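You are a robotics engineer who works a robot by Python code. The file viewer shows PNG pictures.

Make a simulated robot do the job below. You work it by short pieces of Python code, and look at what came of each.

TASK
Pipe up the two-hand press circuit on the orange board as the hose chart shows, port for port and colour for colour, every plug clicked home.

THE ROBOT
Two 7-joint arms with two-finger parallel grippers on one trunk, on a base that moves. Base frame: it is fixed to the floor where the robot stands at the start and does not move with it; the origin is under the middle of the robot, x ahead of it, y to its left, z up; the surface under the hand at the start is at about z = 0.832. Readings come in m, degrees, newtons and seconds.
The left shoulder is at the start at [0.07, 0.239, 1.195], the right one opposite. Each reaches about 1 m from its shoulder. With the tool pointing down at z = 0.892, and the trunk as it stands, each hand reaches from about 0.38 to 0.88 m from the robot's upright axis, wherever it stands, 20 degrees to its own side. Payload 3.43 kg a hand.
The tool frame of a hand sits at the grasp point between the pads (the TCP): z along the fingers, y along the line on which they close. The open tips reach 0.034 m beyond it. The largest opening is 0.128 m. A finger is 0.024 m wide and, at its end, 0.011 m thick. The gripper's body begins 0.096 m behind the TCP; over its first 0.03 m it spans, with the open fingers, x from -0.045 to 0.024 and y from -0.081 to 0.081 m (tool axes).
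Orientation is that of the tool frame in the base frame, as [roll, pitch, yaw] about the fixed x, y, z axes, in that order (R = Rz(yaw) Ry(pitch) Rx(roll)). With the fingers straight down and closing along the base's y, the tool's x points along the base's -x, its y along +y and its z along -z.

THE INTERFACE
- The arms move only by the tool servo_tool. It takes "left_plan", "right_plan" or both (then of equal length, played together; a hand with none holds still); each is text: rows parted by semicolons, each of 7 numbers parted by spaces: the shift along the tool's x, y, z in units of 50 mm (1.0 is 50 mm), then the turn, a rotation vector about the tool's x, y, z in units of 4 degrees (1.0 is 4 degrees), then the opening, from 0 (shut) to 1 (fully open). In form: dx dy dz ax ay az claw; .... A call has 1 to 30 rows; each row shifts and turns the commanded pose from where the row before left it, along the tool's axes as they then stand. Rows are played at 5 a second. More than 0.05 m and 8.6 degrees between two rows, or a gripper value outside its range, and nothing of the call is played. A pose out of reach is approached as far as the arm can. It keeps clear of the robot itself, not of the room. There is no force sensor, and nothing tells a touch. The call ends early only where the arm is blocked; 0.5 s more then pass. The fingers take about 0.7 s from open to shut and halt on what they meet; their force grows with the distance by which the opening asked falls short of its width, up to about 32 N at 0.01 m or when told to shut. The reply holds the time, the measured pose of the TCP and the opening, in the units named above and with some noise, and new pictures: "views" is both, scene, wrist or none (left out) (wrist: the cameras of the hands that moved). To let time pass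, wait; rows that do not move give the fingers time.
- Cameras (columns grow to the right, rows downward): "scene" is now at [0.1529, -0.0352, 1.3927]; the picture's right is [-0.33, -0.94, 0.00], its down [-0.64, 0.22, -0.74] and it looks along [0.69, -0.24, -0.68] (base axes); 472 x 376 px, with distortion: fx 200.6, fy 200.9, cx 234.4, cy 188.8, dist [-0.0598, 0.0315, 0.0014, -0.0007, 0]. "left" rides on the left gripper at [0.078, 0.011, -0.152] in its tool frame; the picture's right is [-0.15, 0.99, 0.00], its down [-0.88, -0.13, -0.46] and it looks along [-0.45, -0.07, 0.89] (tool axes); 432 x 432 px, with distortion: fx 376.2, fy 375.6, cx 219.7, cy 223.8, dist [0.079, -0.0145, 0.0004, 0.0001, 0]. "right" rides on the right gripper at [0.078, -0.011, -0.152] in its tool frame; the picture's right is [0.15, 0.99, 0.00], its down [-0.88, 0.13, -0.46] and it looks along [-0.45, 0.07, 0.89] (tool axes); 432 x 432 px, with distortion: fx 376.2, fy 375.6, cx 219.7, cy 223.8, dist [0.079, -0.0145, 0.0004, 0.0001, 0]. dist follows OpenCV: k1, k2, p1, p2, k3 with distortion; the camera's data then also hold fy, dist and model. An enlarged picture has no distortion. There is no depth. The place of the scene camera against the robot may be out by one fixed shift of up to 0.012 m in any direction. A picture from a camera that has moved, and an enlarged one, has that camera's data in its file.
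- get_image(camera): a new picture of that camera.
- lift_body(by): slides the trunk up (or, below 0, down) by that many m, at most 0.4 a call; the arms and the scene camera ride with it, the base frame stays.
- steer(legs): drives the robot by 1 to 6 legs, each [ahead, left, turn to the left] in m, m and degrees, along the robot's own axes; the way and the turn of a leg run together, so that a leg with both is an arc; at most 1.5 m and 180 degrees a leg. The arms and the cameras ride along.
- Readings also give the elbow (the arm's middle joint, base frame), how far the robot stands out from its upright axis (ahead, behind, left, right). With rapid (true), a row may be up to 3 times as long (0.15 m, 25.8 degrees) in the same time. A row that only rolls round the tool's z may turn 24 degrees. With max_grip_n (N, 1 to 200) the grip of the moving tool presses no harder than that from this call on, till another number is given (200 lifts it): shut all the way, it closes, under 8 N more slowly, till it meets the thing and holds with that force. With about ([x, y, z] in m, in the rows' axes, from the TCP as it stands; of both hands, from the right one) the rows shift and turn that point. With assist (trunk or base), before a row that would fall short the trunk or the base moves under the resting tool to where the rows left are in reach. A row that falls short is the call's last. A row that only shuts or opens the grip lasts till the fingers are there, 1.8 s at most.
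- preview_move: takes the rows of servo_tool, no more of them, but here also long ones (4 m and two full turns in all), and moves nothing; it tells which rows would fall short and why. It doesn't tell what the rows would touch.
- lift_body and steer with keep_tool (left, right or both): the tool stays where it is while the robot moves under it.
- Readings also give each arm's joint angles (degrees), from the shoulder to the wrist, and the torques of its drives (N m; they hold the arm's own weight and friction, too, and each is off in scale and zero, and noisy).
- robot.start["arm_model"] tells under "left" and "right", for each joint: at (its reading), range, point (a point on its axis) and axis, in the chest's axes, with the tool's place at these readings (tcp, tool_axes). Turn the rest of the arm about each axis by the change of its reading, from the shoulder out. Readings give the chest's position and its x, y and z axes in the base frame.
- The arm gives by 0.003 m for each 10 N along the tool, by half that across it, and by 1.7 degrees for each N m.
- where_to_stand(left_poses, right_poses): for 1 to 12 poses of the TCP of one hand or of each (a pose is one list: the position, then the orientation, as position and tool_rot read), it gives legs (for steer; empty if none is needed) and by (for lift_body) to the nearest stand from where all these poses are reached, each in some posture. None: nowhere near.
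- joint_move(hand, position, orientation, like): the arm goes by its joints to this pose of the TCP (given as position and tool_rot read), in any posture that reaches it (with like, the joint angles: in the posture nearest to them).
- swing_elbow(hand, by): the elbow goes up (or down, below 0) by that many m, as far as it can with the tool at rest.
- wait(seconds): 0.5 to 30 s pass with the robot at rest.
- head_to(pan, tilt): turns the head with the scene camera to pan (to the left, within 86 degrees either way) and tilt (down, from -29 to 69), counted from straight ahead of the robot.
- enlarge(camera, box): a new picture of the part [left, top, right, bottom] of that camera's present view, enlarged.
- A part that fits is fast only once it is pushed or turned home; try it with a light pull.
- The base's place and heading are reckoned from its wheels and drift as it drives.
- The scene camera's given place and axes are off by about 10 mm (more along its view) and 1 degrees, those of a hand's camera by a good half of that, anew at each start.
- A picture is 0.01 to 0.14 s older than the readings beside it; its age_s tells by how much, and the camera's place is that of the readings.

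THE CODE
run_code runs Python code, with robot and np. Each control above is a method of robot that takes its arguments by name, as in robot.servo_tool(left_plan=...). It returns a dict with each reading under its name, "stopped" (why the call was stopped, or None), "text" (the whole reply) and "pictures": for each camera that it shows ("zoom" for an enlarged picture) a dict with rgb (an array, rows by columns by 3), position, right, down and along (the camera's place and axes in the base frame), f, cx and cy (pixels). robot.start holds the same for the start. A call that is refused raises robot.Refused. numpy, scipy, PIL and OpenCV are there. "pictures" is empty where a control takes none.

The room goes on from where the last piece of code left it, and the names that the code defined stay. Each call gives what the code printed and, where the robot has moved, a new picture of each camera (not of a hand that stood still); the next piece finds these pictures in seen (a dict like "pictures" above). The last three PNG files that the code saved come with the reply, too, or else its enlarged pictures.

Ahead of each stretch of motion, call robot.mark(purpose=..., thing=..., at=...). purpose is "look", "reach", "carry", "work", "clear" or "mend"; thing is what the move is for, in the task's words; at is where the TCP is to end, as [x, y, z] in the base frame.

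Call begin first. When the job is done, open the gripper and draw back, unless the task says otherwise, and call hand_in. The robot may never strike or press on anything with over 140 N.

Request:
begin()

```text
The code runs in /workdir/runs/start0.
clock: 0.0
left_position: [0.5151, 0.0927, 1.0626]
left_tool_rot: [-180.0, -0.2, -179.9]
left_opening: 0.1278
left_joint angles: [92.9, 28.9, -76.4, 114.5, -81.4, 102.5, -93.0]
left_joint torques: [26.94, 0.73, 8.48, -1.56, 0.02, -0.06, -0.05]
left_elbow: [0.4573, 0.4163, 1.2227]
right_position: [0.4217, -0.3079, 1.1484]
right_tool_rot: [179.8, -0.2, -180.0]
right_opening: 0.1279
right_joint angles: [94.5, 58.3, -58.9, 128.0, -65.0, 115.1, -104.0]
right_joint torques: [18.38, 0.92, 7.16, -1.58, 0.23, 0.06, 0.21]
right_elbow: [0.3159, -0.5889, 1.2321]
trunk travel left (down, up): [-0.675, 0.265]
robot x, y, heading: [0.0016, -0.0022, -0.2]
stands out: [0.564, 0.299, 0.49, 0.67]
chest position: [0.0038, -0.0016, 1.195]
chest axes: [[1.0, 0.0, -0.0038], [0.0, 1.0, 0.0009], [0.0038, -0.0009, 1.0]]
head pan, tilt: [-19.2, 42.4]
at 0 s; pictures: scene, right, left
```

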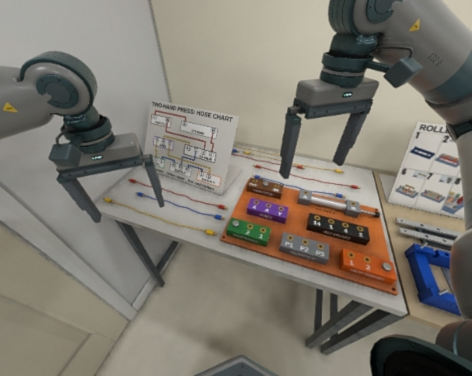

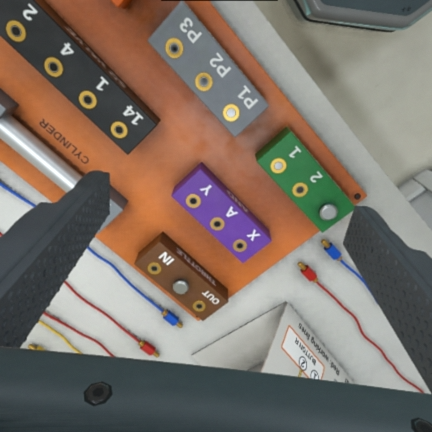

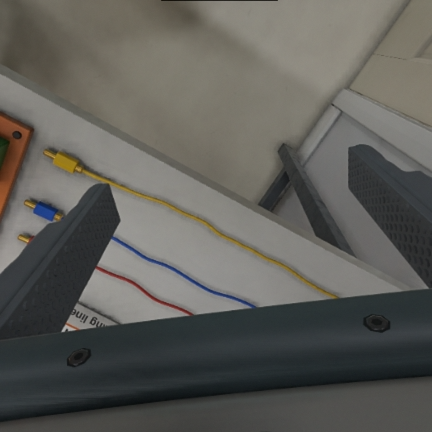

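```python
import cv2, json
from PIL import Image
print(robot.start.keys())
for k,v in robot.start['pictures'].items():
    print(k,{a:b for a,b in v.items() if a!='rgb'})
print(robot.start['arm_model'])
r=robot.enlarge(camera='scene',box=[140,95,245,200])
print(r['text'])
print({a:b for a,b in r['pictures']['zoom'].items() if a!='rgb'}, r['pictures']['zoom']['rgb'].shape)
r=robot.enlarge(camera='scene',box=[215,160,405,300])
r=robot.enlarge(camera='scene',box=[90,160,240,250])
```

```text
dict_keys(['stopped', 'text', 'clock', 'left_position', 'left_tool_rot', 'left_opening', 'left_joint angles', 'left_joint torques', 'left_elbow', 'right_position', 'right_tool_rot', 'right_opening', 'right_joint angles', 'right_joint torques', 'right_elbow', 'trunk travel left (down, up)', 'robot x, y, heading', 'stands out', 'chest position', 'chest axes', 'head pan, tilt', 'pictures', 'arm_model'])
scene {'position': array([ 0.1529, -0.0352,  1.3927]), 'right': array([-3.290e-01, -9.443e-01,  4.000e-04]), 'down': array([-0.6398,  0.2226, -0.7356]), 'along': array([ 0.6946, -0.2423, -0.6774]), 'f': 200.6, 'cx': 234.4, 'cy': 188.8, 'fy': 200.9, 'dist': array([-0.0598,  0.0315,  0.0014, -0.0007,  0.    ]), 'model': 'radial', 'age_s': 0.11}
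right {'position': array([ 0.3446, -0.3176,  1.3024]), 'right': array([-0.1461,  0.9892,  0.002 ]), 'down': array([0.8814, 0.1292, 0.4544]), 'along': array([ 0.4492,  0.0681, -0.8908]), 'f': 376.2, 'cx': 219.7, 'cy': 223.8, 'fy': 375.6, 'dist': array([ 0.079 , -0.0145,  0.0004,  0.0001,  0.    ]), 'model': 'radial', 'age_s': 0.126}
left {'position': array([0.4372, 0.1044, 1.2155]), 'right': array([1.451e-01, 9.894e-01, 5.000e-04]), 'down': array([ 0.8805, -0.1293,  0.456 ]), 'along': array([ 0.4512, -0.0658, -0.89  ]), 'f': 376.2, 'cx': 219.7, 'cy': 223.8, 'fy': 375.6, 'dist': array([ 0.079 , -0.0145,  0.0004,  0.0001,  0.    ]), 'model': 'radial', 'age_s': 0.097}
{'left': {'at': [92.92, 28.86, -76.36, 114.55, -81.41, 102.55, -93.04], 'range': [[-66.0, 170.0], [-23.0, 147.0], [-147.0, 147.0], [2.0, 144.0], [-164.0, 164.0], [-115.0, 115.0], [-172.0, 172.0]], 'point': [[0.0654, 0.1643, 0.0005], [0.0654, 0.2405, 0.0004], [0.1778, 0.3025, 0.0065], [0.4549, 0.4195, 0.0294], [0.4925, 0.3173, 0.0579], [0.5042, 0.0942, 0.1079], [0.5045, 0.0942, 0.0529]], 'axis': [[0.0, -1.0, 0.0009], [-0.0549, 0.0009, 0.9985], [-0.8745, -0.4827, -0.0476], [0.1669, -0.2074, -0.9639], [-0.0509, 0.9745, -0.2184], [0.9985, 0.0536, 0.0064], [-0.0065, 0.0009, 1.0]], 'slides': [False, False, False, False, False, False, False], 'tcp': [0.5057, 0.094, -0.1281], 'tool_axes': [[-1.0, -0.0005, -0.0065], [-0.0005, 1.0, -0.0009], [0.0065, -0.0009, -1.0]]}, 'right': {'at': [94.49, 58.34, -58.93, 128.02, -65.05, 115.1, -104.03], 'range': [[-66.0, 170.0], [-23.0, 147.0], [-147.0, 147.0], [2.0, 144.0], [-164.0, 164.0], [-115.0, 115.0], [-172.0, 172.0]], 'point': [[0.0654, -0.1622, 0.0008], [0.0654, -0.2384, 0.0008], [0.1326, -0.3478, 0.0065], [0.3118, -0.5883, 0.0383], [0.3624, -0.5065, 0.0968], [0.4121, -0.3054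, 0.1941], [0.4124, -0.3054, 0.1391]], 'axis': [[0.0, -1.0, 0.0009], [0.0821, -0.0009, -0.9966], [0.5231, -0.8511, 0.0438], [-0.5081, -0.2701, 0.8179], [0.2169, 0.8788, 0.425], [-0.9701, 0.2427, -0.0067], [0.0067, -0.0008, -1.0]], 'slides': [False, False, False, False, False, False, False], 'tcp': [0.4136, -0.3056, -0.0419], 'tool_axes': [[-1.0, 0.0001, -0.0067], [0.0001, 1.0, -0.0008], [0.0067, -0.0008, -1.0]]}}
3.52 times; it has an f, cx and cy of its own
{'position': array([ 0.1529, -0.0352,  1.3927]), 'right': array([-3.290e-01, -9.443e-01,  4.000e-04]), 'down': array([-0.6398,  0.2226, -0.7356]), 'along': array([ 0.6946, -0.2423, -0.6774]), 'f': 705.2, 'cx': 386.3, 'cy': 336.8, 'age_s': 0.11} (376, 472, 3)
at 0 s; pictures: 002_zoom.png, 003_zoom.png, 004_zoom.png
```

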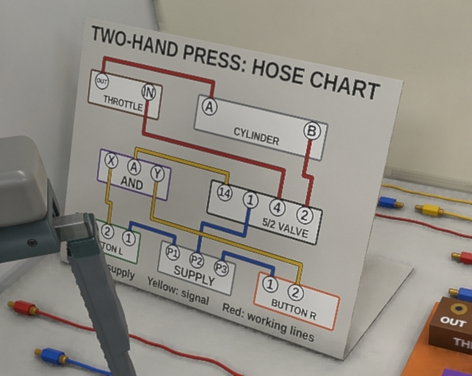

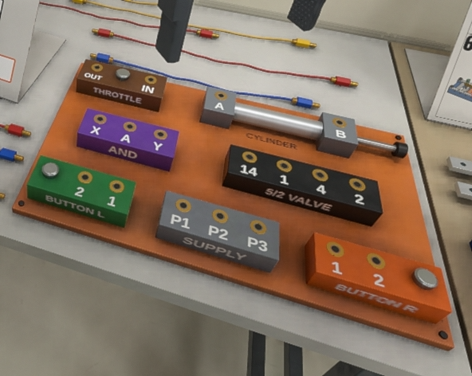

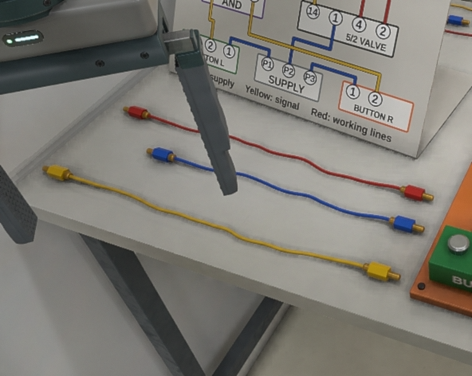

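```python
def zoom(cam,box,name=None,scale=2):
    r=robot.enlarge(camera=cam,box=box)
    p=r['pictures']['zoom']
    if name:
        im=Image.fromarray(p['rgb']); im=im.resize((im.width*scale,im.height*scale),Image.LANCZOS); im.save(name)
    return p
z1=zoom('scene',[150,132,230,196],'a.png')
z2=zoom('scene',[220,135,305,203],'b.png')
z3=zoom('scene',[290,145,385,220],'c.png')
```

```text
at 0 s; pictures: a.png, b.png, c.png
```

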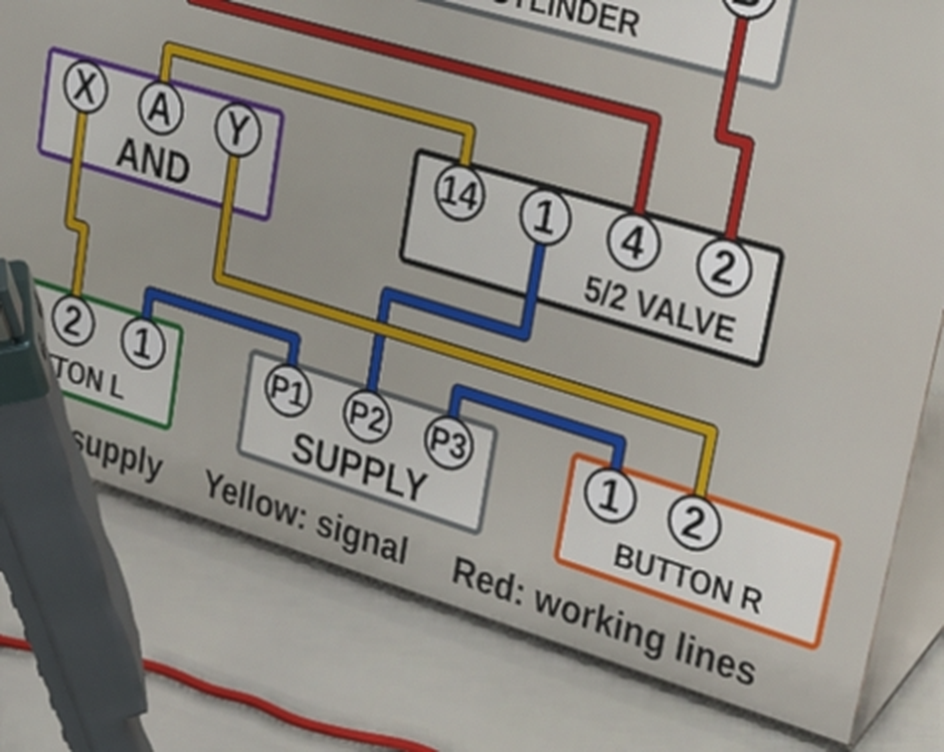

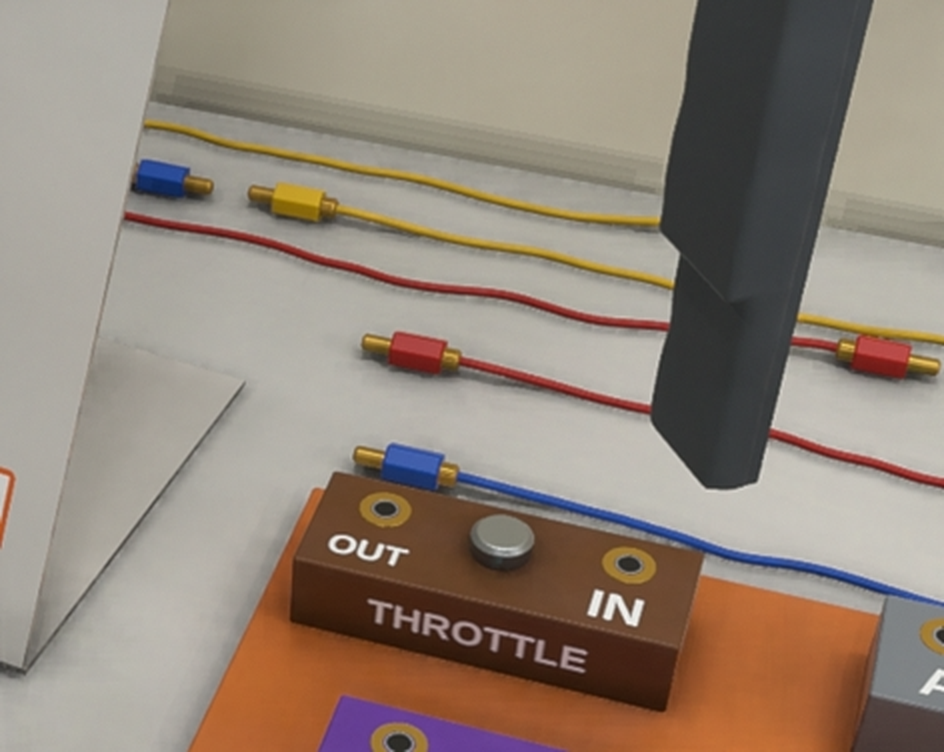

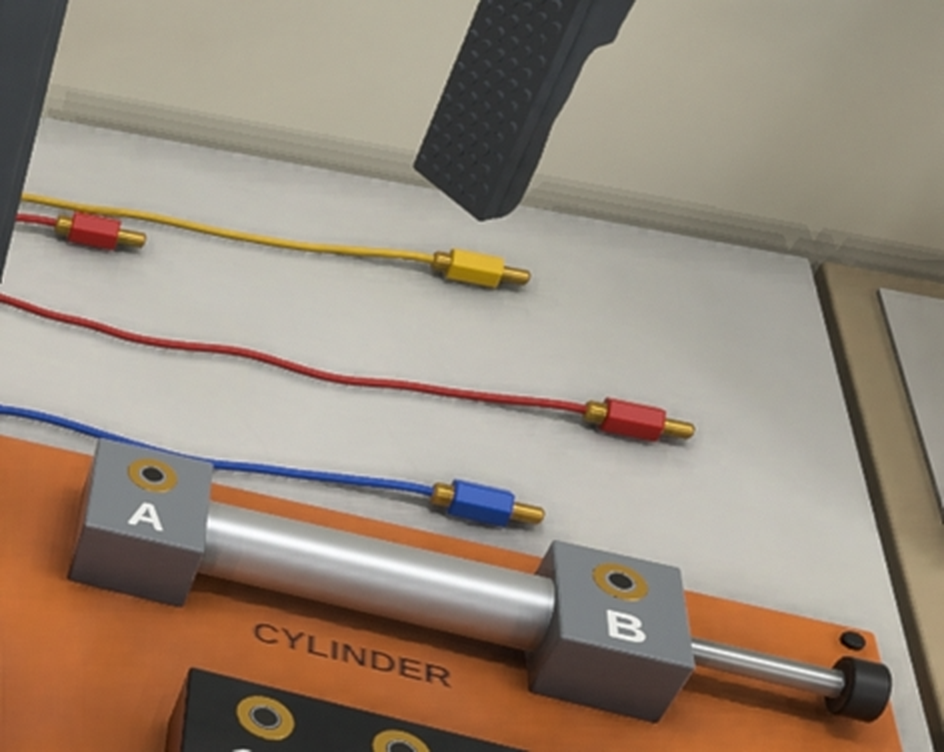

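```python
from scipy.spatial.transform import Rotation as Rot
from scipy.optimize import least_squares
np.set_printoptions(precision=4,suppress=True,linewidth=160)
def camR(p): return np.array([p['right'],p['down'],p['along']],float)  # rows
def Kof(p): return np.array([[p['f'],0,p['cx']],[0,p.get('fy',p['f']),p['cy']],[0,0,1.]])
def Dof(p): return np.array(p.get('dist',np.zeros(5)),float)
def ray(p,uv):
    n=cv2.undistortPoints(np.array(uv,float).reshape(-1,1,2),Kof(p),Dof(p)).reshape(-1,2)
    d=np.c_[n,np.ones(len(n))]@camR(p)
    d/=np.linalg.norm(d,axis=1)[:,None]
    return d if np.ndim(uv)>1 else d[0]
def proj(p,X):
    X=np.array(X,float); Y=(X.reshape(-1,3)-p['position'])@camR(p).T
    x=Y[:,0]/Y[:,2]; y=Y[:,1]/Y[:,2]; k1,k2,p1,p2,k3=Dof(p); r2=x*x+y*y
    rad=1+k1*r2+k2*r2*r2+k3*r2**3
    xd=x*rad+2*p1*x*y+p2*(r2+2*x*x); yd=y*rad+p1*(r2+2*y*y)+2*p2*x*y
    uv=np.c_[p['f']*xd+p['cx'],p.get('fy',p['f'])*yd+p['cy']]
    uv[Y[:,2]<=0]=-1e4
    return uv if X.ndim>1 else uv[0]
def onz(p,uv,z):
    d=ray(p,uv); o=np.array(p['position'])
    if d.ndim==1: return o+d*(z-o[2])/d[2]
    return o+d*((z-o[2])/d[:,2])[:,None]
def tri(obs):
    A=np.zeros((3,3));b=np.zeros(3)
    for p,uv in obs:
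        d=ray(p,uv); M=np.eye(3)-np.outer(d,d); A+=M; b+=M@p['position']
    X=np.linalg.solve(A,b)
    return X,[np.linalg.norm(np.cross(X-p['position'],ray(p,uv))) for p,uv in obs]
def save(rgb,name,scale=1):
    im=Image.fromarray(rgb)
    if scale!=1: im=im.resize((int(im.width*scale),int(im.height*scale)),Image.LANCZOS)
    im.save(name)
S0=robot.get_image(camera='scene')['pictures']['scene']
R0=robot.get_image(camera='right')['pictures']['right']
L0=robot.get_image(camera='left')['pictures']['left']
save(S0['rgb'],'a.png',2.5); save(R0['rgb'],'b.png',2.5); save(L0['rgb'],'c.png',2)
```

```text
at 0 s; pictures: a.png, b.png, c.png
```

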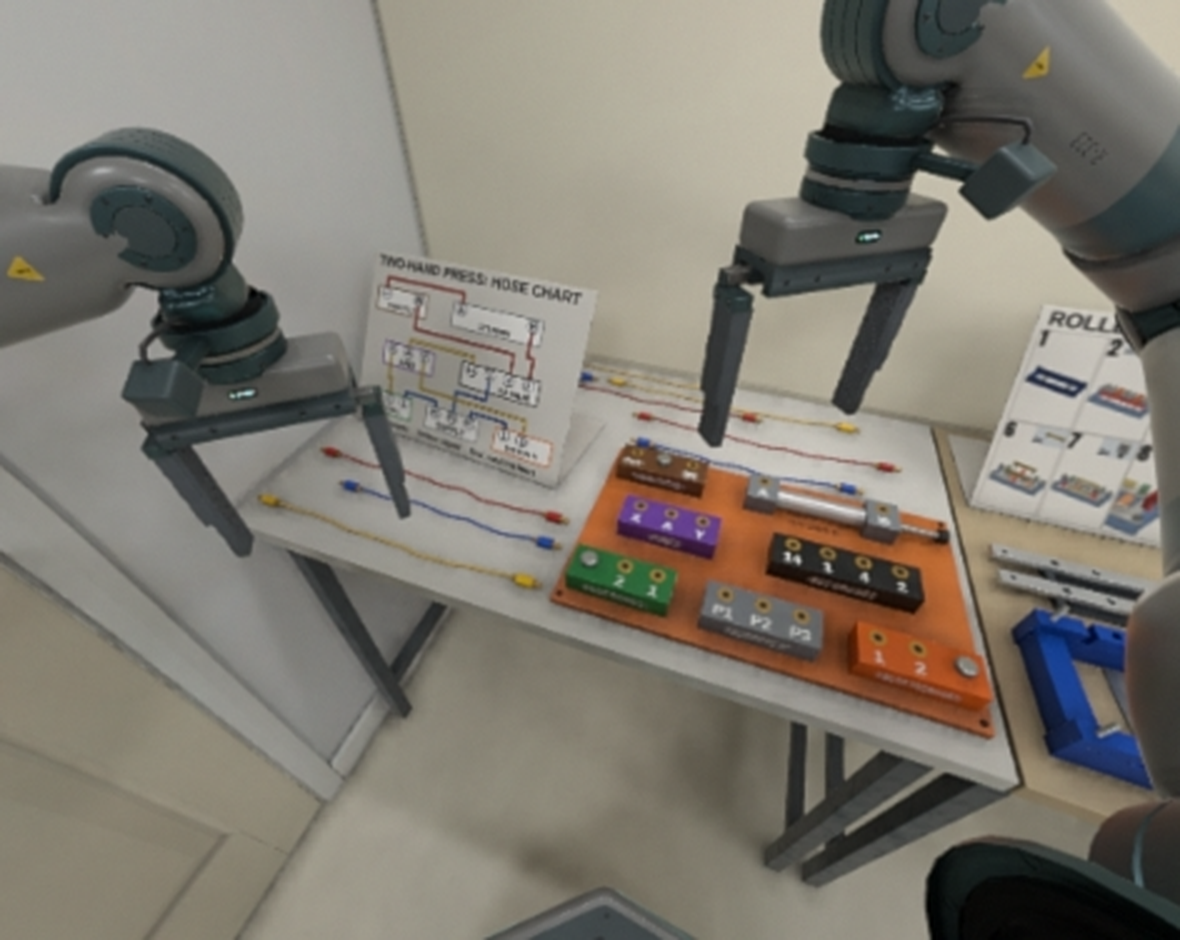

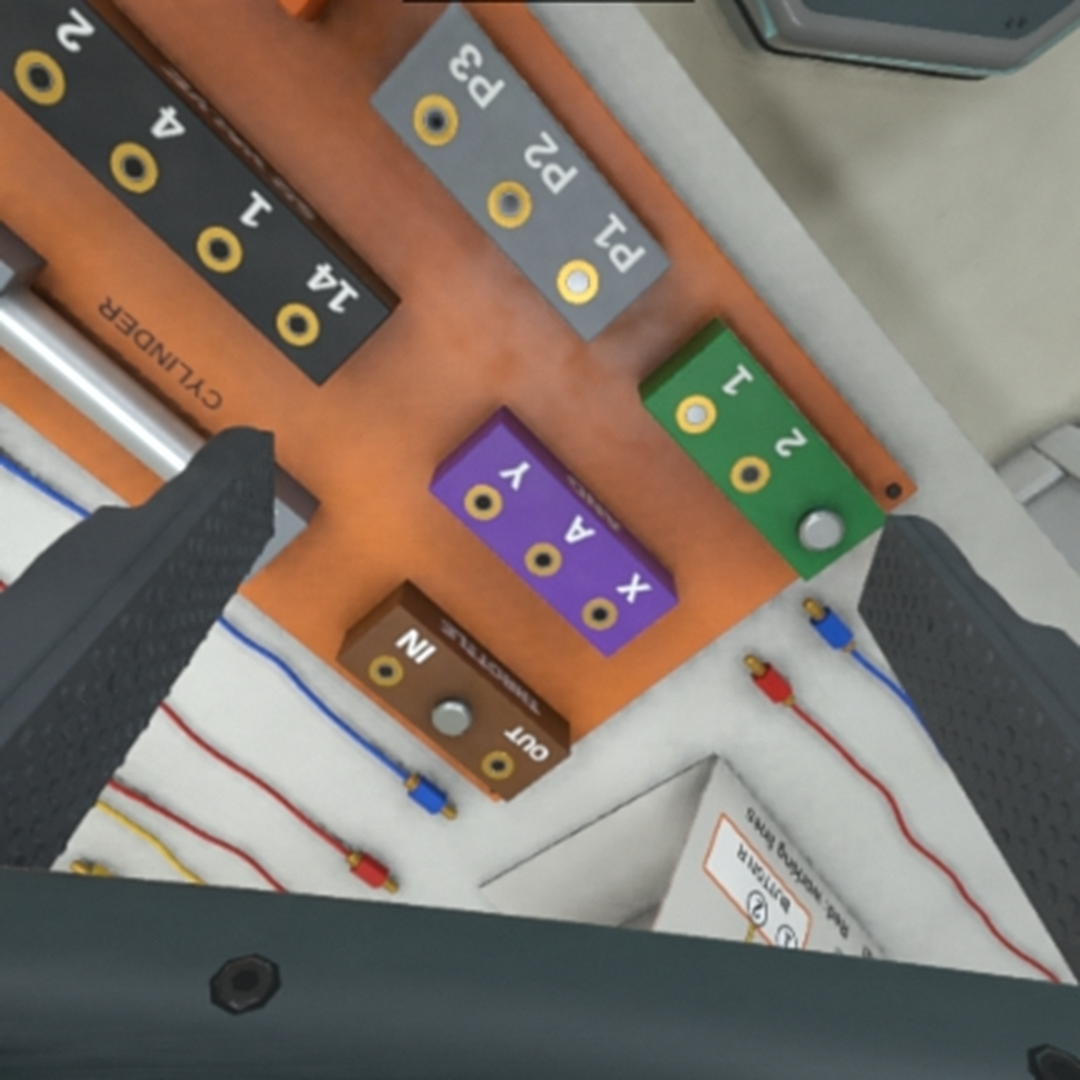

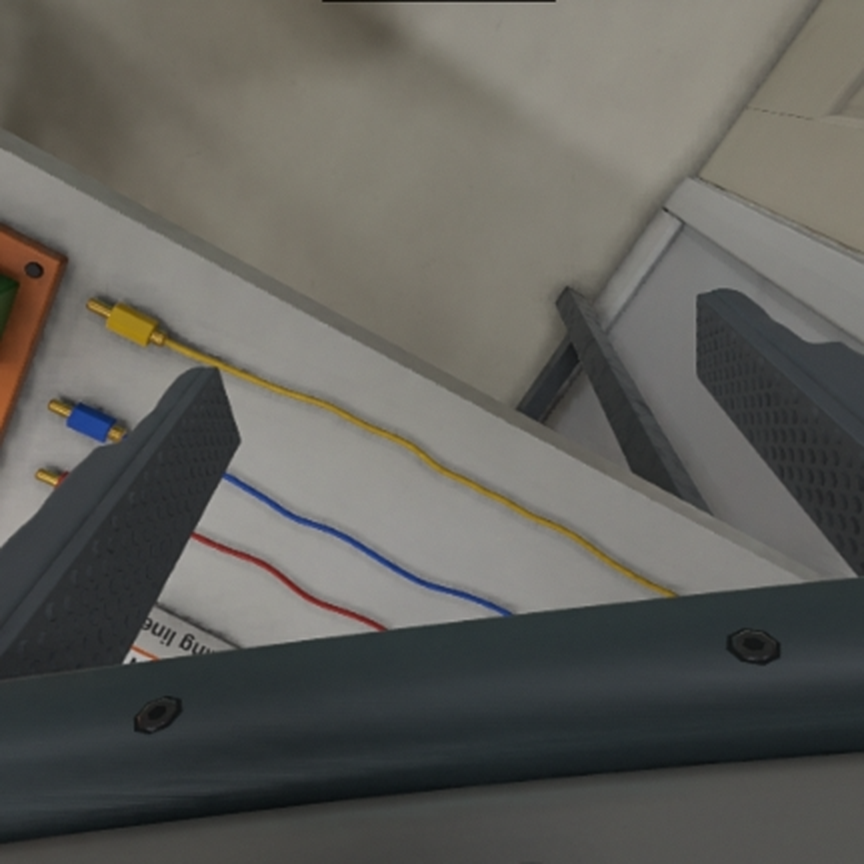

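```python
sc={'OUT':(638,452),'IN':(691,466),'X':(641,506),'A':(672,514),'Y':(703,522),'L2':(624,566),'L1':(657,575),'P1':(726,594),'P2':(763,605),'P3':(801,616),'V14':(793,544),'V1':(828,553),'V4':(864,563),'V2':(901,573),'R1':(877,638),'R2':(918,649),'CA':(765,481),'CB':(883,510)}
rc={'OUT':(498,765),'IN':(386,670),'X':(600,614),'A':(543,559),'Y':(483,502),'L2':(750,474),'L1':(696,414),'P1':(577,282),'P2':(509,203),'P3':(436,120),'V14':(298,324),'V1':(219,249),'V4':(134,167),'V2':(40,77)}
f=lambda uv,s:(np.array(uv)+0.5)/s-0.5
for k in rc:
    X,e=tri([(S0,f(sc[k],2.5)),(R0,f(rc[k],2.5))]); print(k,X,np.round(e,4))
def topmap(p,z,x0,x1,y0,y1,res=0.001,T=None):
    xs=np.arange(x1,x0,-res); ys=np.arange(y1,y0,-res)
    XX,YY=np.meshgrid(xs,ys,indexing='ij')
    P=np.c_[XX.ravel(),YY.ravel(),np.full(XX.size,z)]
    if T is not None: P=T(P)
    uv=proj(p,P).reshape(XX.shape+(2,)).astype(np.float32)
    return cv2.remap(p['rgb'],uv[...,0],uv[...,1],cv2.INTER_CUBIC)
m=topmap(S0,0.836,0,1.3,-0.95,0.5,0.00125)
save(m,'a.png')
```

```text
OUT [ 0.6689 -0.2967  0.9067] [0.0003 0.0003]
IN [ 0.6196 -0.3601  0.9024] [0.0004 0.0004]
X [ 0.572  -0.2586  0.9006] [0.001 0.001]
A [ 0.5448 -0.2911  0.9016] [0.0017 0.0017]
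Y [ 0.519  -0.3231  0.9016] [0.0022 0.0022]
L2 [ 0.492  -0.2014  0.8932] [0.0009 0.0009]
L1 [ 0.4661 -0.2331  0.8947] [0.0015 0.0015]
P1 [ 0.4152 -0.2962  0.8964] [0.0033 0.0033]
P2 [ 0.3885 -0.3286  0.8959] [0.004 0.004]
P3 [ 0.3626 -0.3608  0.8952] [0.0051 0.0051]
V14 [ 0.4471 -0.4092  0.9052] [0.0041 0.0041]
V1 [ 0.4214 -0.4415  0.9046] [0.0053 0.0053]
V4 [ 0.3957 -0.4743  0.9021] [0.0067 0.0067]
V2 [ 0.37   -0.508   0.8991] [0.0079 0.0079]
at 0 s; pictures: a.png
```

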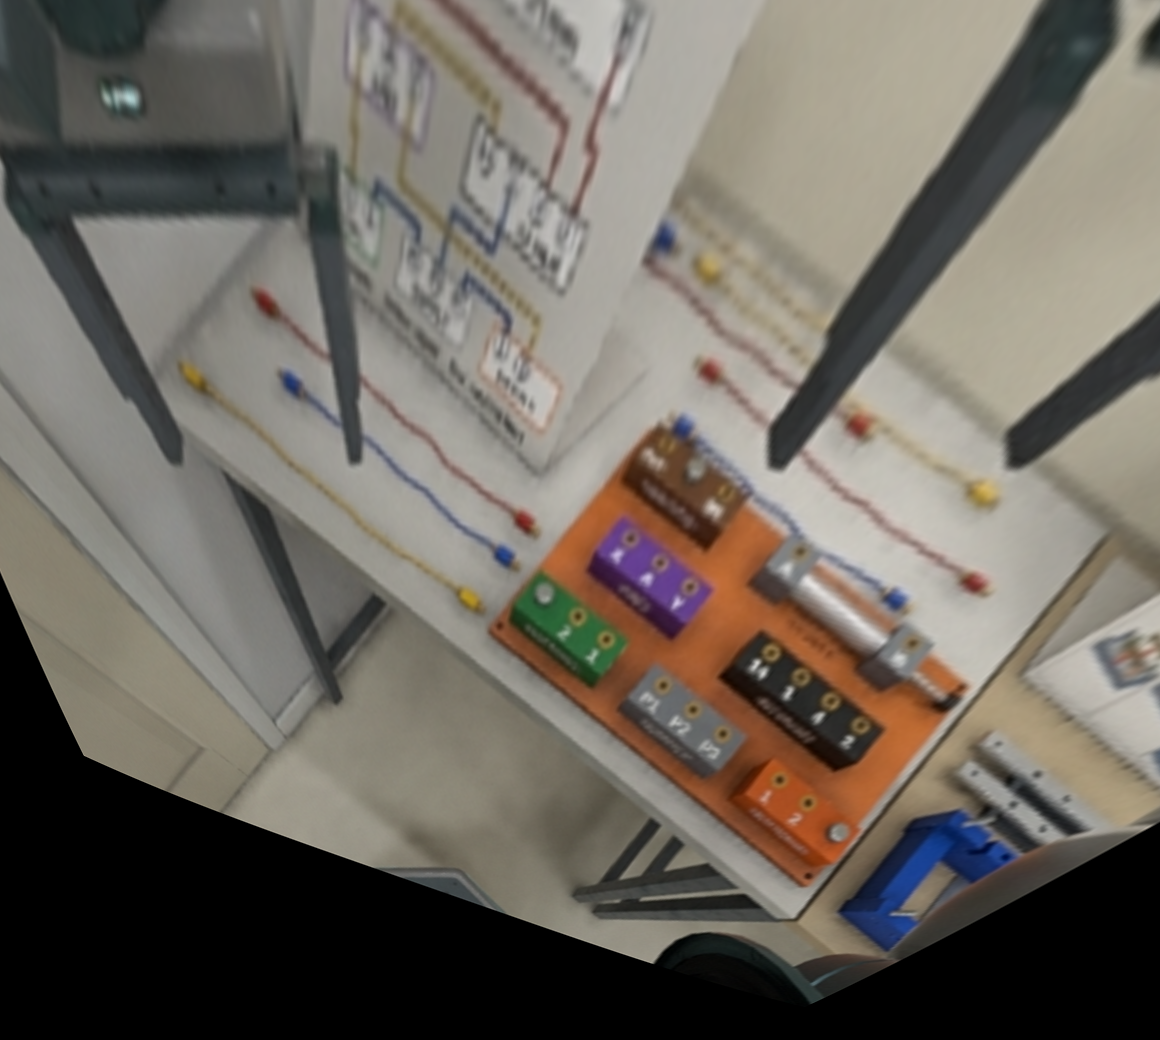

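```python
import time
zl=zoom('left',[30,125,102,197],'a.png')
zr=zoom('right',[262,150,334,222],'b.png')
zs=zoom('scene',[262,95,360,185],'c.png')
for z in (zl,zr,zs): print({a:b for a,b in z.items() if a!='rgb'})
```

```text
{'position': array([0.4372, 0.1044, 1.2155]), 'right': array([0.1451, 0.9894, 0.0005]), 'down': array([ 0.8805, -0.1293,  0.456 ]), 'along': array([ 0.4512, -0.0658, -0.89  ]), 'f': 2275.6, 'cx': 1131.0, 'cy': 591.3, 'age_s': 0.097}
{'position': array([ 0.3446, -0.3176,  1.3024]), 'right': array([-0.1461,  0.9892,  0.002 ]), 'down': array([0.8814, 0.1292, 0.4544]), 'along': array([ 0.4492,  0.0681, -0.8908]), 'f': 2260.4, 'cx': -251.8, 'cy': 442.5, 'age_s': 0.126}
{'position': array([ 0.1529, -0.0352,  1.3927]), 'right': array([-0.329 , -0.9443,  0.0004]), 'down': array([-0.6398,  0.2226, -0.7356]), 'along': array([ 0.6946, -0.2423, -0.6774]), 'f': 813.9, 'cx': -82.6, 'cy': 391.8, 'age_s': 0.11}
at 0 s; pictures: a.png, b.png, c.png
```

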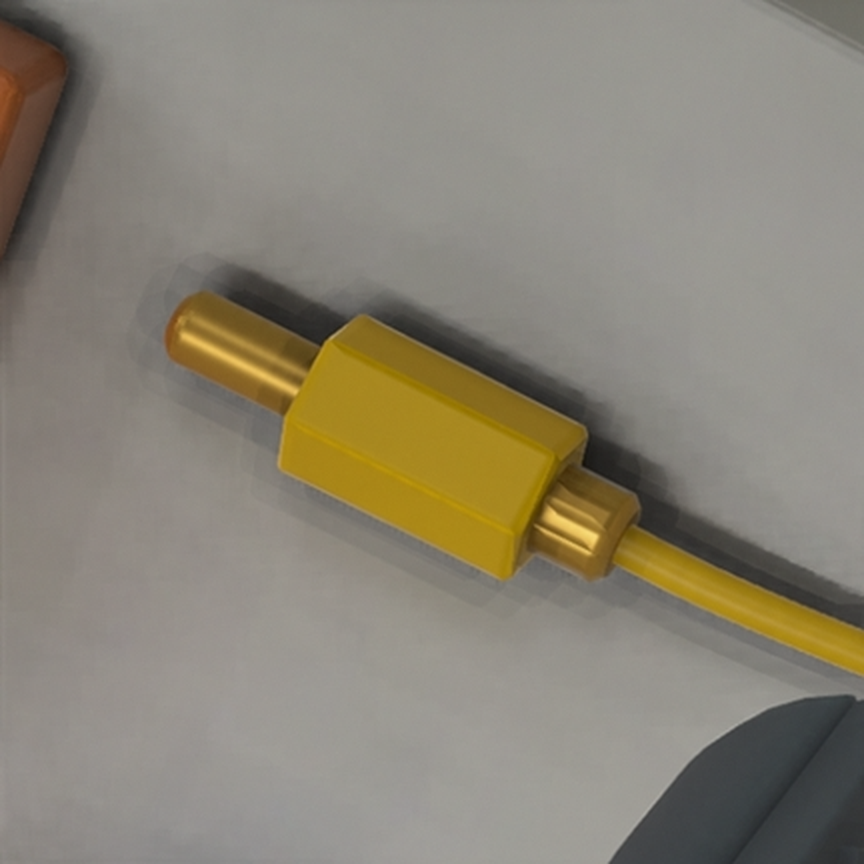

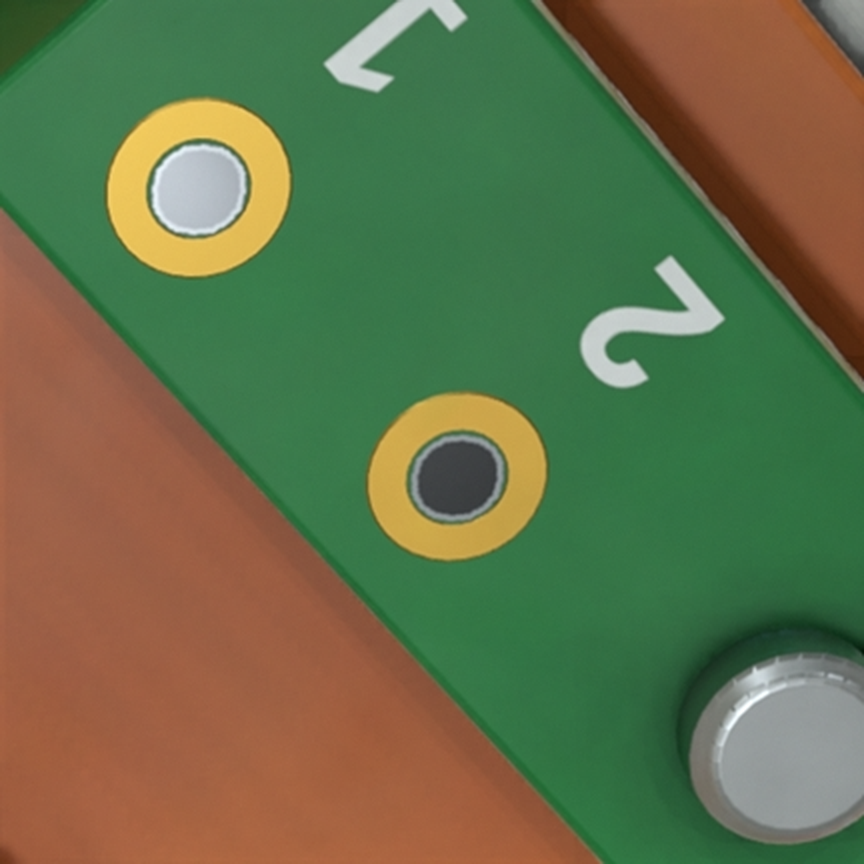

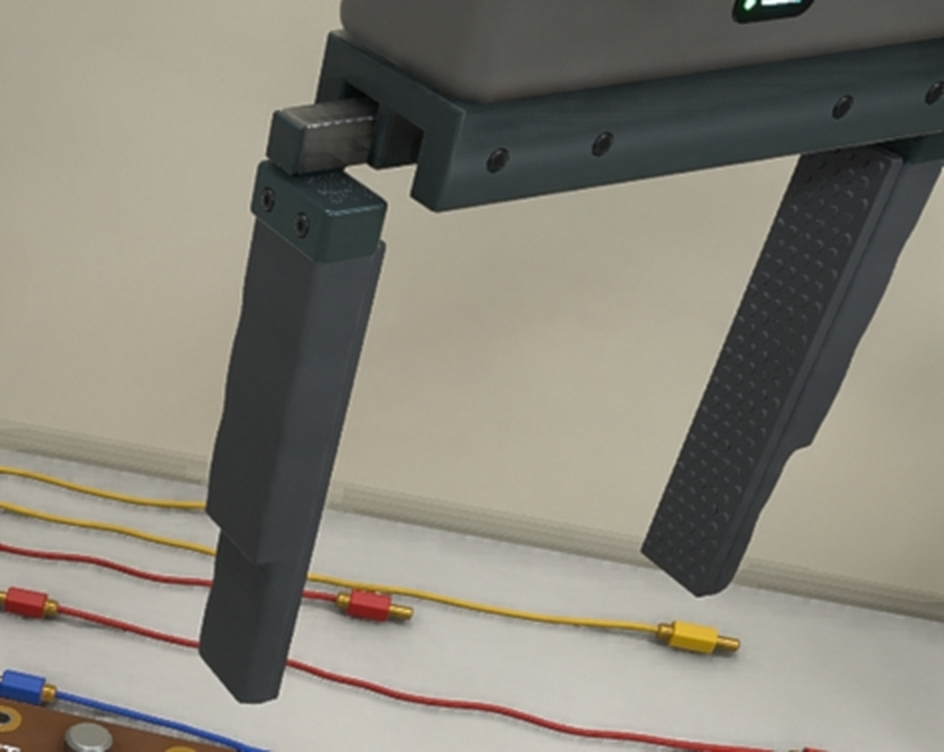

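```python
AM=robot.start['arm_model']
def rotm(ax,a):
    x,y,z=ax; c,s=np.cos(a),np.sin(a); C=1-c
    return np.array([[c+x*x*C,x*y*C-z*s,x*z*C+y*s],[y*x*C+z*s,c+y*y*C,y*z*C-x*s],[z*x*C-y*s,z*y*C+x*s,c+z*z*C]])
ARM={}
for h in ('left','right'):
    m=AM[h]; ax=np.array(m['axis']); ax/=np.linalg.norm(ax,axis=1)[:,None]
    ARM[h]=dict(at=np.array(m['at']),rng=np.array(m['range']),pt=np.array(m['point']),ax=ax,tcp=np.array(m['tcp']),R=Rot.from_matrix(np.array(m['tool_axes']).T).as_matrix())
def fk(h,q):
    a=ARM[h]; R=np.eye(3); t=np.zeros(3); P=[];A=[]
    for i in range(7):
        P.append(R@a['pt'][i]+t); A.append(R@a['ax'][i])
        Ri=rotm(a['ax'][i],np.radians(q[i]-a['at'][i])); ti=a['pt'][i]-Ri@a['pt'][i]
        t=R@ti+t; R=R@Ri
    return R@a['tcp']+t,R@a['R'],np.array(P),np.array(A)
def ik(h,p,R,q0,iters=60,marg=2,qn=None):
    a=ARM[h]; q=np.array(q0,float); lo=a['rng'][:,0]+marg; hi=a['rng'][:,1]-marg
    for it in range(iters):
        x,Rx,P,A=fk(h,q)
        e=np.r_[p-x,0.3*Rot.from_matrix(R@Rx.T).as_rotvec()]
        if np.linalg.norm(e)<2e-4: return q,True
        J=np.r_[np.cross(A,x-P).T,0.3*A.T]
        w=np.ones(7)
        for k in range(3):
            Jw=J*w
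            dq=w*(Jw.T@np.linalg.solve(Jw@Jw.T+1e-4*np.eye(6),e))
            dq=np.degrees(dq); s=min(1,20/max(abs(dq).max(),1e-9)); dq*=s
            bad=((q+dq<lo)&(q<=lo+1e-6))|((q+dq>hi)&(q>=hi-1e-6))
            if not (bad&(w>0)).any(): break
            w[bad]=0
        q=np.clip(q+dq,lo,hi)
    return q,False
for h in ARM:
    x,R,P,A=fk(h,robot.start[h+'_joint angles'])
    C=np.array(robot.start['chest axes']).T
    print(h,C@x+robot.start['chest position'],robot.start[h+'_position'],C@P[3]+robot.start['chest position'])
    x,R,P,A=fk(h,np.zeros(7)); print('zero',x,R,P,A,sep='\n')
zoom('scene',[85,90,255,230],'a.png')
zoom('scene',[130,230,420,376],'b.png')
```

```text
left [0.5092 0.0927 1.0647] [0.5151, 0.0927, 1.0626] [0.4587 0.4181 1.2229]
zero
[ 0.0693  0.2395 -1.0006]
[[-1.      0.0001  0.0038]
 [ 0.0001  1.     -0.0011]
 [-0.0038 -0.0011 -1.    ]]
[[ 0.0654  0.1643  0.0005]
 [ 0.0654  0.2405  0.0004]
 [ 0.0659  0.2403 -0.1281]
 [ 0.0997  0.2401 -0.4278]
 [ 0.0675  0.24   -0.5357]
 [ 0.0684  0.2398 -0.7646]
 [ 0.0686  0.2398 -0.8196]]
[[ 0.     -1.      0.0009]
 [ 1.      0.      0.004 ]
 [-0.0039  0.0009  1.    ]
 [-0.     -1.      0.001 ]
 [-0.0039  0.0011  1.    ]
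 [-0.     -1.      0.0011]
 [-0.0038  0.0011  1.    ]]
right [ 0.4172 -0.3069  1.1515] [0.4217, -0.3079, 1.1484] [ 0.316  -0.5898  1.2317]
zero
[ 0.069  -0.2394 -1.0001]
[[-1.     -0.0002  0.0038]
 [-0.0002  1.     -0.001 ]
 [-0.0038 -0.001  -1.    ]]
[[ 0.0654 -0.1622  0.0008]
 [ 0.0653 -0.2384  0.0009]
 [ 0.0659 -0.2385 -0.1276]
 [ 0.0996 -0.2387 -0.4274]
 [ 0.0673 -0.2389 -0.5352]
 [ 0.0682 -0.2391 -0.7641]
 [ 0.0683 -0.2392 -0.8191]]
[[ 0.     -1.      0.0009]
 [-1.     -0.     -0.0038]
 [ 0.0038 -0.0009 -1.    ]
 [ 0.0001 -1.      0.001 ]
 [ 0.0037 -0.001  -1.    ]
 [ 0.0001 -1.      0.001 ]
 [ 0.0038 -0.001  -1.    ]]
at 0 s; pictures: a.png, b.png
```

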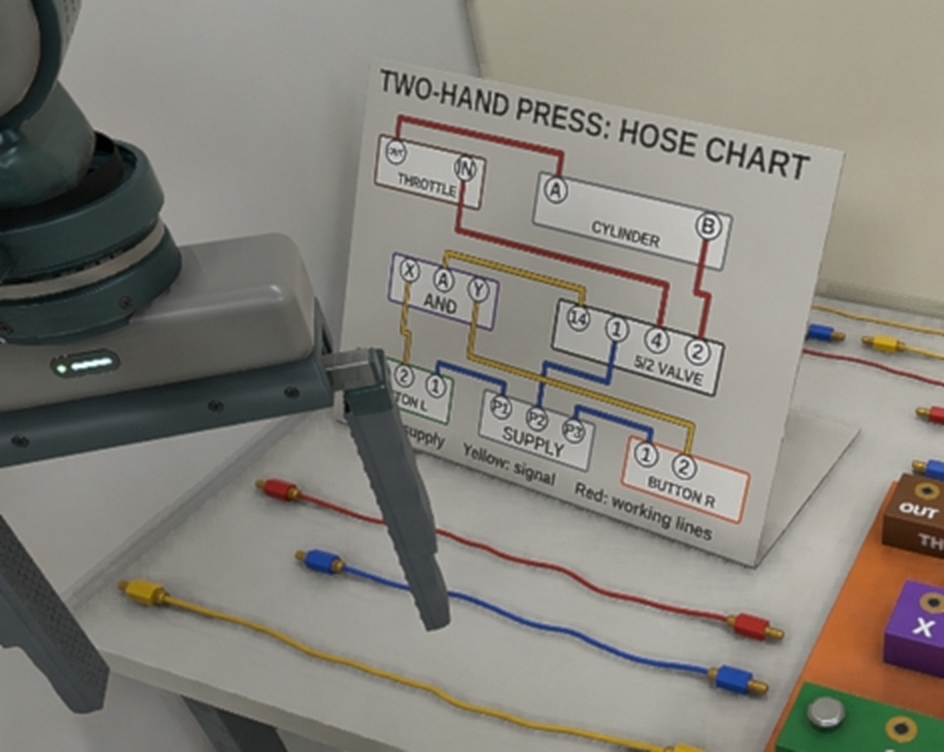

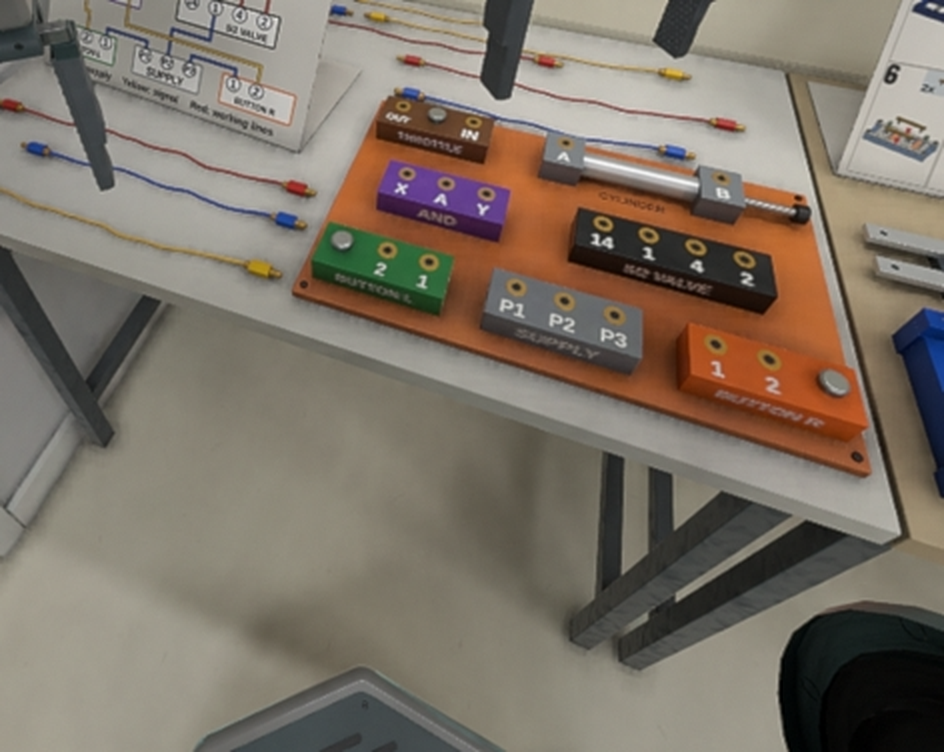

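```python
from scipy import ndimage as ndi
def getzoom(cam,p,X,half):
    """zoom of the present view (p = full picture of it) around world point(s) X; half in px"""
    uv=np.atleast_2d(proj(p,X)); c=(uv.min(0)+uv.max(0))/2; hw=max((uv.max(0)-uv.min(0)).max()/2+half,half)
    H,W=p['rgb'].shape[:2]; hw=min(hw,min(H,W)/2)
    c=np.array([np.clip(c[0],hw,W-hw),np.clip(c[1],hw,H-hw)])
    box=[int(max(0,round(c[0]-hw))),int(max(0,round(c[1]-hw))),int(min(W,round(c[0]+hw))),int(min(H,round(c[1]+hw)))]
    return robot.enlarge(camera=cam,box=box)['pictures']['zoom']
def patch(p,C,e1,e2,half,res):
    n=int(half/res); g=np.arange(-n,n+1)*res
    A,B=np.meshgrid(g,g); P=C+A.ravel()[:,None]*e1+B.ravel()[:,None]*e2
    uv=proj(p,P).reshape(A.shape+(2,)).astype(np.float32)
    return cv2.remap(p['rgb'],uv[...,0],uv[...,1],cv2.INTER_CUBIC),n
def findring(p,C,search=0.012,r0=0.009,rtol=0.12,res=0.00015,dbg=None):
    e1=np.array([1.,0,0]);e2=np.array([0,1.,0]); C=np.array(C,float)
    im,n=patch(p,C,e1,e2,search+r0*1.4,res)
    f=cv2.GaussianBlur(im.astype(np.float32),(0,0),1.5)
    gx=cv2.Sobel(f,cv2.CV_32F,1,0)/8; gy=cv2.Sobel(f,cv2.CV_32F,0,1)/8
    best=(-1,)
    Jxx=(gx*gx).sum(2);Jyy=(gy*gy).sum(2);Jxy=(gx*gy).sum(2); mag=np.sqrt(Jxx+Jyy)+1e-6
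    w=np.minimum(mag,4)/mag**2; c2=(Jxx-Jyy)*w; s2=2*Jxy*w
    for r in np.arange(r0*(1-rtol),r0*(1+rtol)+1e-9,res*1.5)/res:
        m=int(r+4); yy,xx=np.mgrid[-m:m+1,-m:m+1]; rr=np.hypot(xx,yy); k=np.exp(-(rr-r)**2/3); k/=k.sum(); th=np.arctan2(yy,xx)
        sc=cv2.filter2D(c2,-1,(k*np.cos(2*th)).astype(np.float32))+cv2.filter2D(s2,-1,(k*np.sin(2*th)).astype(np.float32))
        s=int(search/res); sub=sc[n-s:n+s+1,n-s:n+s+1]; i,j=np.unravel_index(sub.argmax(),sub.shape)
        if sub[i,j]>best[0]: best=(sub[i,j],j+n-s,i+n-s,r)
    score,cx,cy,r=best
    th=np.arange(120)*2*np.pi/120
    for it in range(2):
        rs=r+np.arange(-5,5.01,0.25)
        xs=cx+np.outer(np.cos(th),rs); ys=cy+np.outer(np.sin(th),rs)
        pr=np.stack([ndi.map_coordinates(f[...,c],[ys,xs],order=1) for c in range(3)],-1)
        g=np.linalg.norm(np.gradient(pr,axis=1),axis=2); gm=g.max(1); ww=np.maximum(g-0.6*gm[:,None],0); re=(ww*rs).sum(1)/(ww.sum(1)+1e-9)
        px=cx+re*np.cos(th); py=cy+re*np.sin(th); ok=gm>0.3*np.percentile(gm,75)
        s=least_squares(lambda v:np.hypot(px[ok]-v[0],py[ok]-v[1])-v[2],[cx,cy,r],loss='cauchy',f_scale=0.5); cx,cy,r=s.x
    inl=(abs(np.hypot(px-cx,py-cy)-r)<1.5)&ok
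    X=C+(cx-n)*res*e1+(cy-n)*res*e2
    if dbg is not None:
        d=im.copy(); cv2.circle(d,(int(cx*16),int(cy*16)),int(r*16),(0,255,255),1,cv2.LINE_AA,4); dbg.append(cv2.resize(d,(160,160)))
    return dict(X=X,uv=proj(p,X),r=r*res,score=float(score),inl=float(inl.mean()))
def sheet(ims,name,cols=6):
    ims=list(ims)
    while len(ims)%cols: ims.append(np.zeros_like(ims[0]))
    save(np.vstack([np.hstack(ims[i:i+cols]) for i in range(0,len(ims),cols)]),name)
def meta(p): return {a:b for a,b in p.items() if a!='rgb'}
OBS=[]; dbg=[]
f=lambda uv,s:(np.array(uv)+0.5)/s-0.5
for cam,P0,d in (('scene',S0,sc),('right',R0,rc)):
    for k in d:
        X=onz(P0,f(d[k],2.5),0.885); z=getzoom(cam,P0,X,36 if cam=='right' else 32)
        o=findring(z,X,search=0.006,dbg=dbg); print(cam,k,o['X'],round(o['r'],5),round(o['score'],2),o['inl'])
        OBS.append(dict(cam=cam,p=meta(z),name=k,uv=o['uv'],st=0,sig=0.6))
sheet(dbg,'a.png',7)
```

```text
scene OUT [ 0.6906 -0.3079  0.885 ] 0.0092 3.92 0.8583333333333333
scene IN [ 0.6359 -0.3759  0.885 ] 0.00917 3.88 0.8333333333333334
scene X [ 0.5837 -0.2659  0.885 ] 0.00918 3.93 0.8583333333333333
scene A [ 0.5562 -0.3     0.885 ] 0.00919 3.92 0.8666666666666667
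scene Y [ 0.5287 -0.3339  0.885 ] 0.00915 3.93 0.8666666666666667
scene L2 [ 0.4954 -0.2061  0.885 ] 0.00915 3.92 0.85
scene L1 [ 0.4692 -0.2386  0.885 ] 0.00908 3.91 0.8166666666666667
scene P1 [ 0.4165 -0.3031  0.885 ] 0.00906 3.88 0.8416666666666667
scene P2 [ 0.3892 -0.3371  0.885 ] 0.00904 3.87 0.8666666666666667
scene P3 [ 0.3616 -0.3709  0.885 ] 0.00912 3.83 0.9666666666666667
scene V14 [ 0.4537 -0.4263  0.885 ] 0.00924 3.92 0.9
scene V1 [ 0.4262 -0.4603  0.885 ] 0.00926 3.91 0.9
scene V4 [ 0.3988 -0.4942  0.885 ] 0.00926 3.89 0.8916666666666667
scene V2 [ 0.3713 -0.5281  0.885 ] 0.00924 3.91 0.9
scene R1 [ 0.3092 -0.4357  0.885 ] 0.00908 3.55 0.85
scene R2 [ 0.2831 -0.4681  0.885 ] 0.00899 3.53 0.8083333333333333
scene CA [ 0.568  -0.4588  0.885 ] 0.00923 3.86 1.0
scene CB [ 0.4644 -0.5868  0.885 ] 0.00919 3.84 1.0
right OUT [ 0.6872 -0.2952  0.885 ] 0.00886 3.85 0.7916666666666666
right IN [ 0.6332 -0.3615  0.885 ] 0.0088 3.85 0.7916666666666666
right X [ 0.5824 -0.2556  0.885 ] 0.00891 3.97 0.9583333333333334
right A [ 0.5557 -0.2888  0.885 ] 0.00885 3.97 0.9416666666666667
right Y [ 0.529 -0.322  0.885] 0.0088 3.98 0.9333333333333333
right L2 [ 0.4964 -0.1982  0.885 ] 0.00881 3.98 0.9083333333333333
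right L1 [ 0.4709 -0.23    0.885 ] 0.00878 3.98 0.975
right P1 [ 0.4203 -0.2932  0.885 ] 0.0087 3.99 1.0
right P2 [ 0.3939 -0.3262  0.885 ] 0.0087 3.96 1.0
right P3 [ 0.3677 -0.3591  0.885 ] 0.00867 3.98 1.0
right V14 [ 0.4567 -0.4117  0.885 ] 0.00874 3.98 1.0
right V1 [ 0.4303 -0.4443  0.885 ] 0.00872 3.98 1.0
right V4 [ 0.4041 -0.4769  0.885 ] 0.00871 3.98 0.9916666666666667
right V2 [ 0.3779 -0.5093  0.885 ] 0.00868 3.98 0.9833333333333333
at 0 s; pictures: a.png
```

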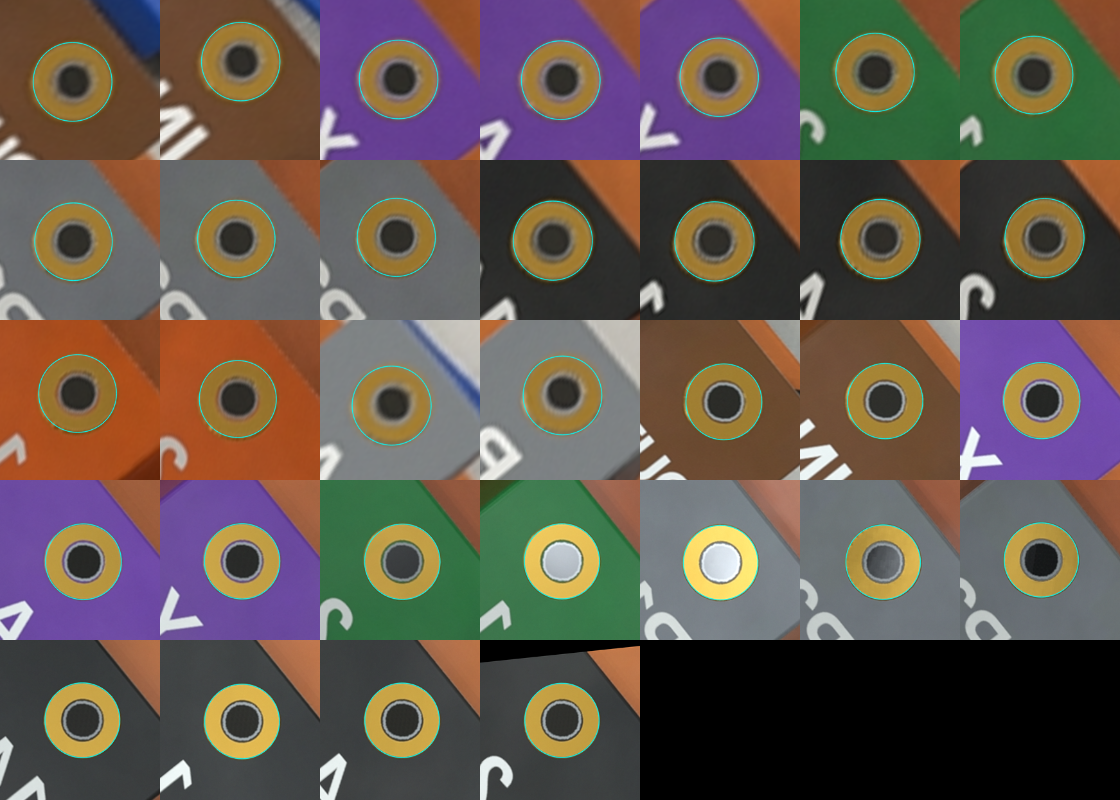

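```python
def Rrpy(rpy): return Rot.from_euler('xyz',rpy,degrees=True).as_matrix()
def rpyR(R): return Rot.from_matrix(R).as_euler('xyz',degrees=True)
st=robot.start
def toolpts(rd,h,P): return np.array(rd[h+'_position'])+np.array(P)@Rrpy(rd[h+'_tool_rot']).T
ims=[];FZ={}
for cam,P0,h in (('left',L0,'left'),('right',R0,'right'),('scene',S0,'left'),('scene',S0,'right')):
    for sy in (-1,1):
        pts=toolpts(st,h,[[-0.012,sy*0.064,0.034],[0.012,sy*0.064,0.034],[0.012,sy*0.064,0.0],[-0.012,sy*0.064,0.0]])
        z=getzoom(cam,P0,pts[:2].mean(0),36 if cam!='scene' else 20); FZ[cam,h,sy]=z
        im=np.zeros((432,472,3),np.uint8); a=z['rgb']; im[:a.shape[0],:a.shape[1]]=(255*(a/255.)**0.6).astype(np.uint8)
        uv=proj(z,pts); print(cam,h,sy,uv[:2].round(1).tolist(),z['f'])
        for q in uv[:2]: cv2.circle(im,(int(q[0]),int(q[1])),2,(255,0,0),-1)
        ims.append(im)
sheet(ims[:4],'a.png',2); sheet(ims[4:],'b.png',2)
```

```text
left left -1 [[250.0, 332.2], [174.4, 97.0]] 2262.8
left left 1 [[219.7, 339.0], [219.0, 82.0]] 2270.5
right right -1 [[214.7, 339.3], [214.0, 82.5]] 2267.9
right right 1 [[182.6, 332.7], [256.3, 97.1]] 2262.8
scene left -1 [[236.7, 151.5], [243.4, 217.5]] 1868.9
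scene left 1 [[238.2, 154.3], [225.2, 228.6]] 1842.4
scene right -1 [[198.2, 159.1], [264.2, 214.8]] 1849.9
scene right 1 [[211.3, 159.9], [264.9, 225.0]] 1876.6
at 0 s; pictures: a.png, b.png
```

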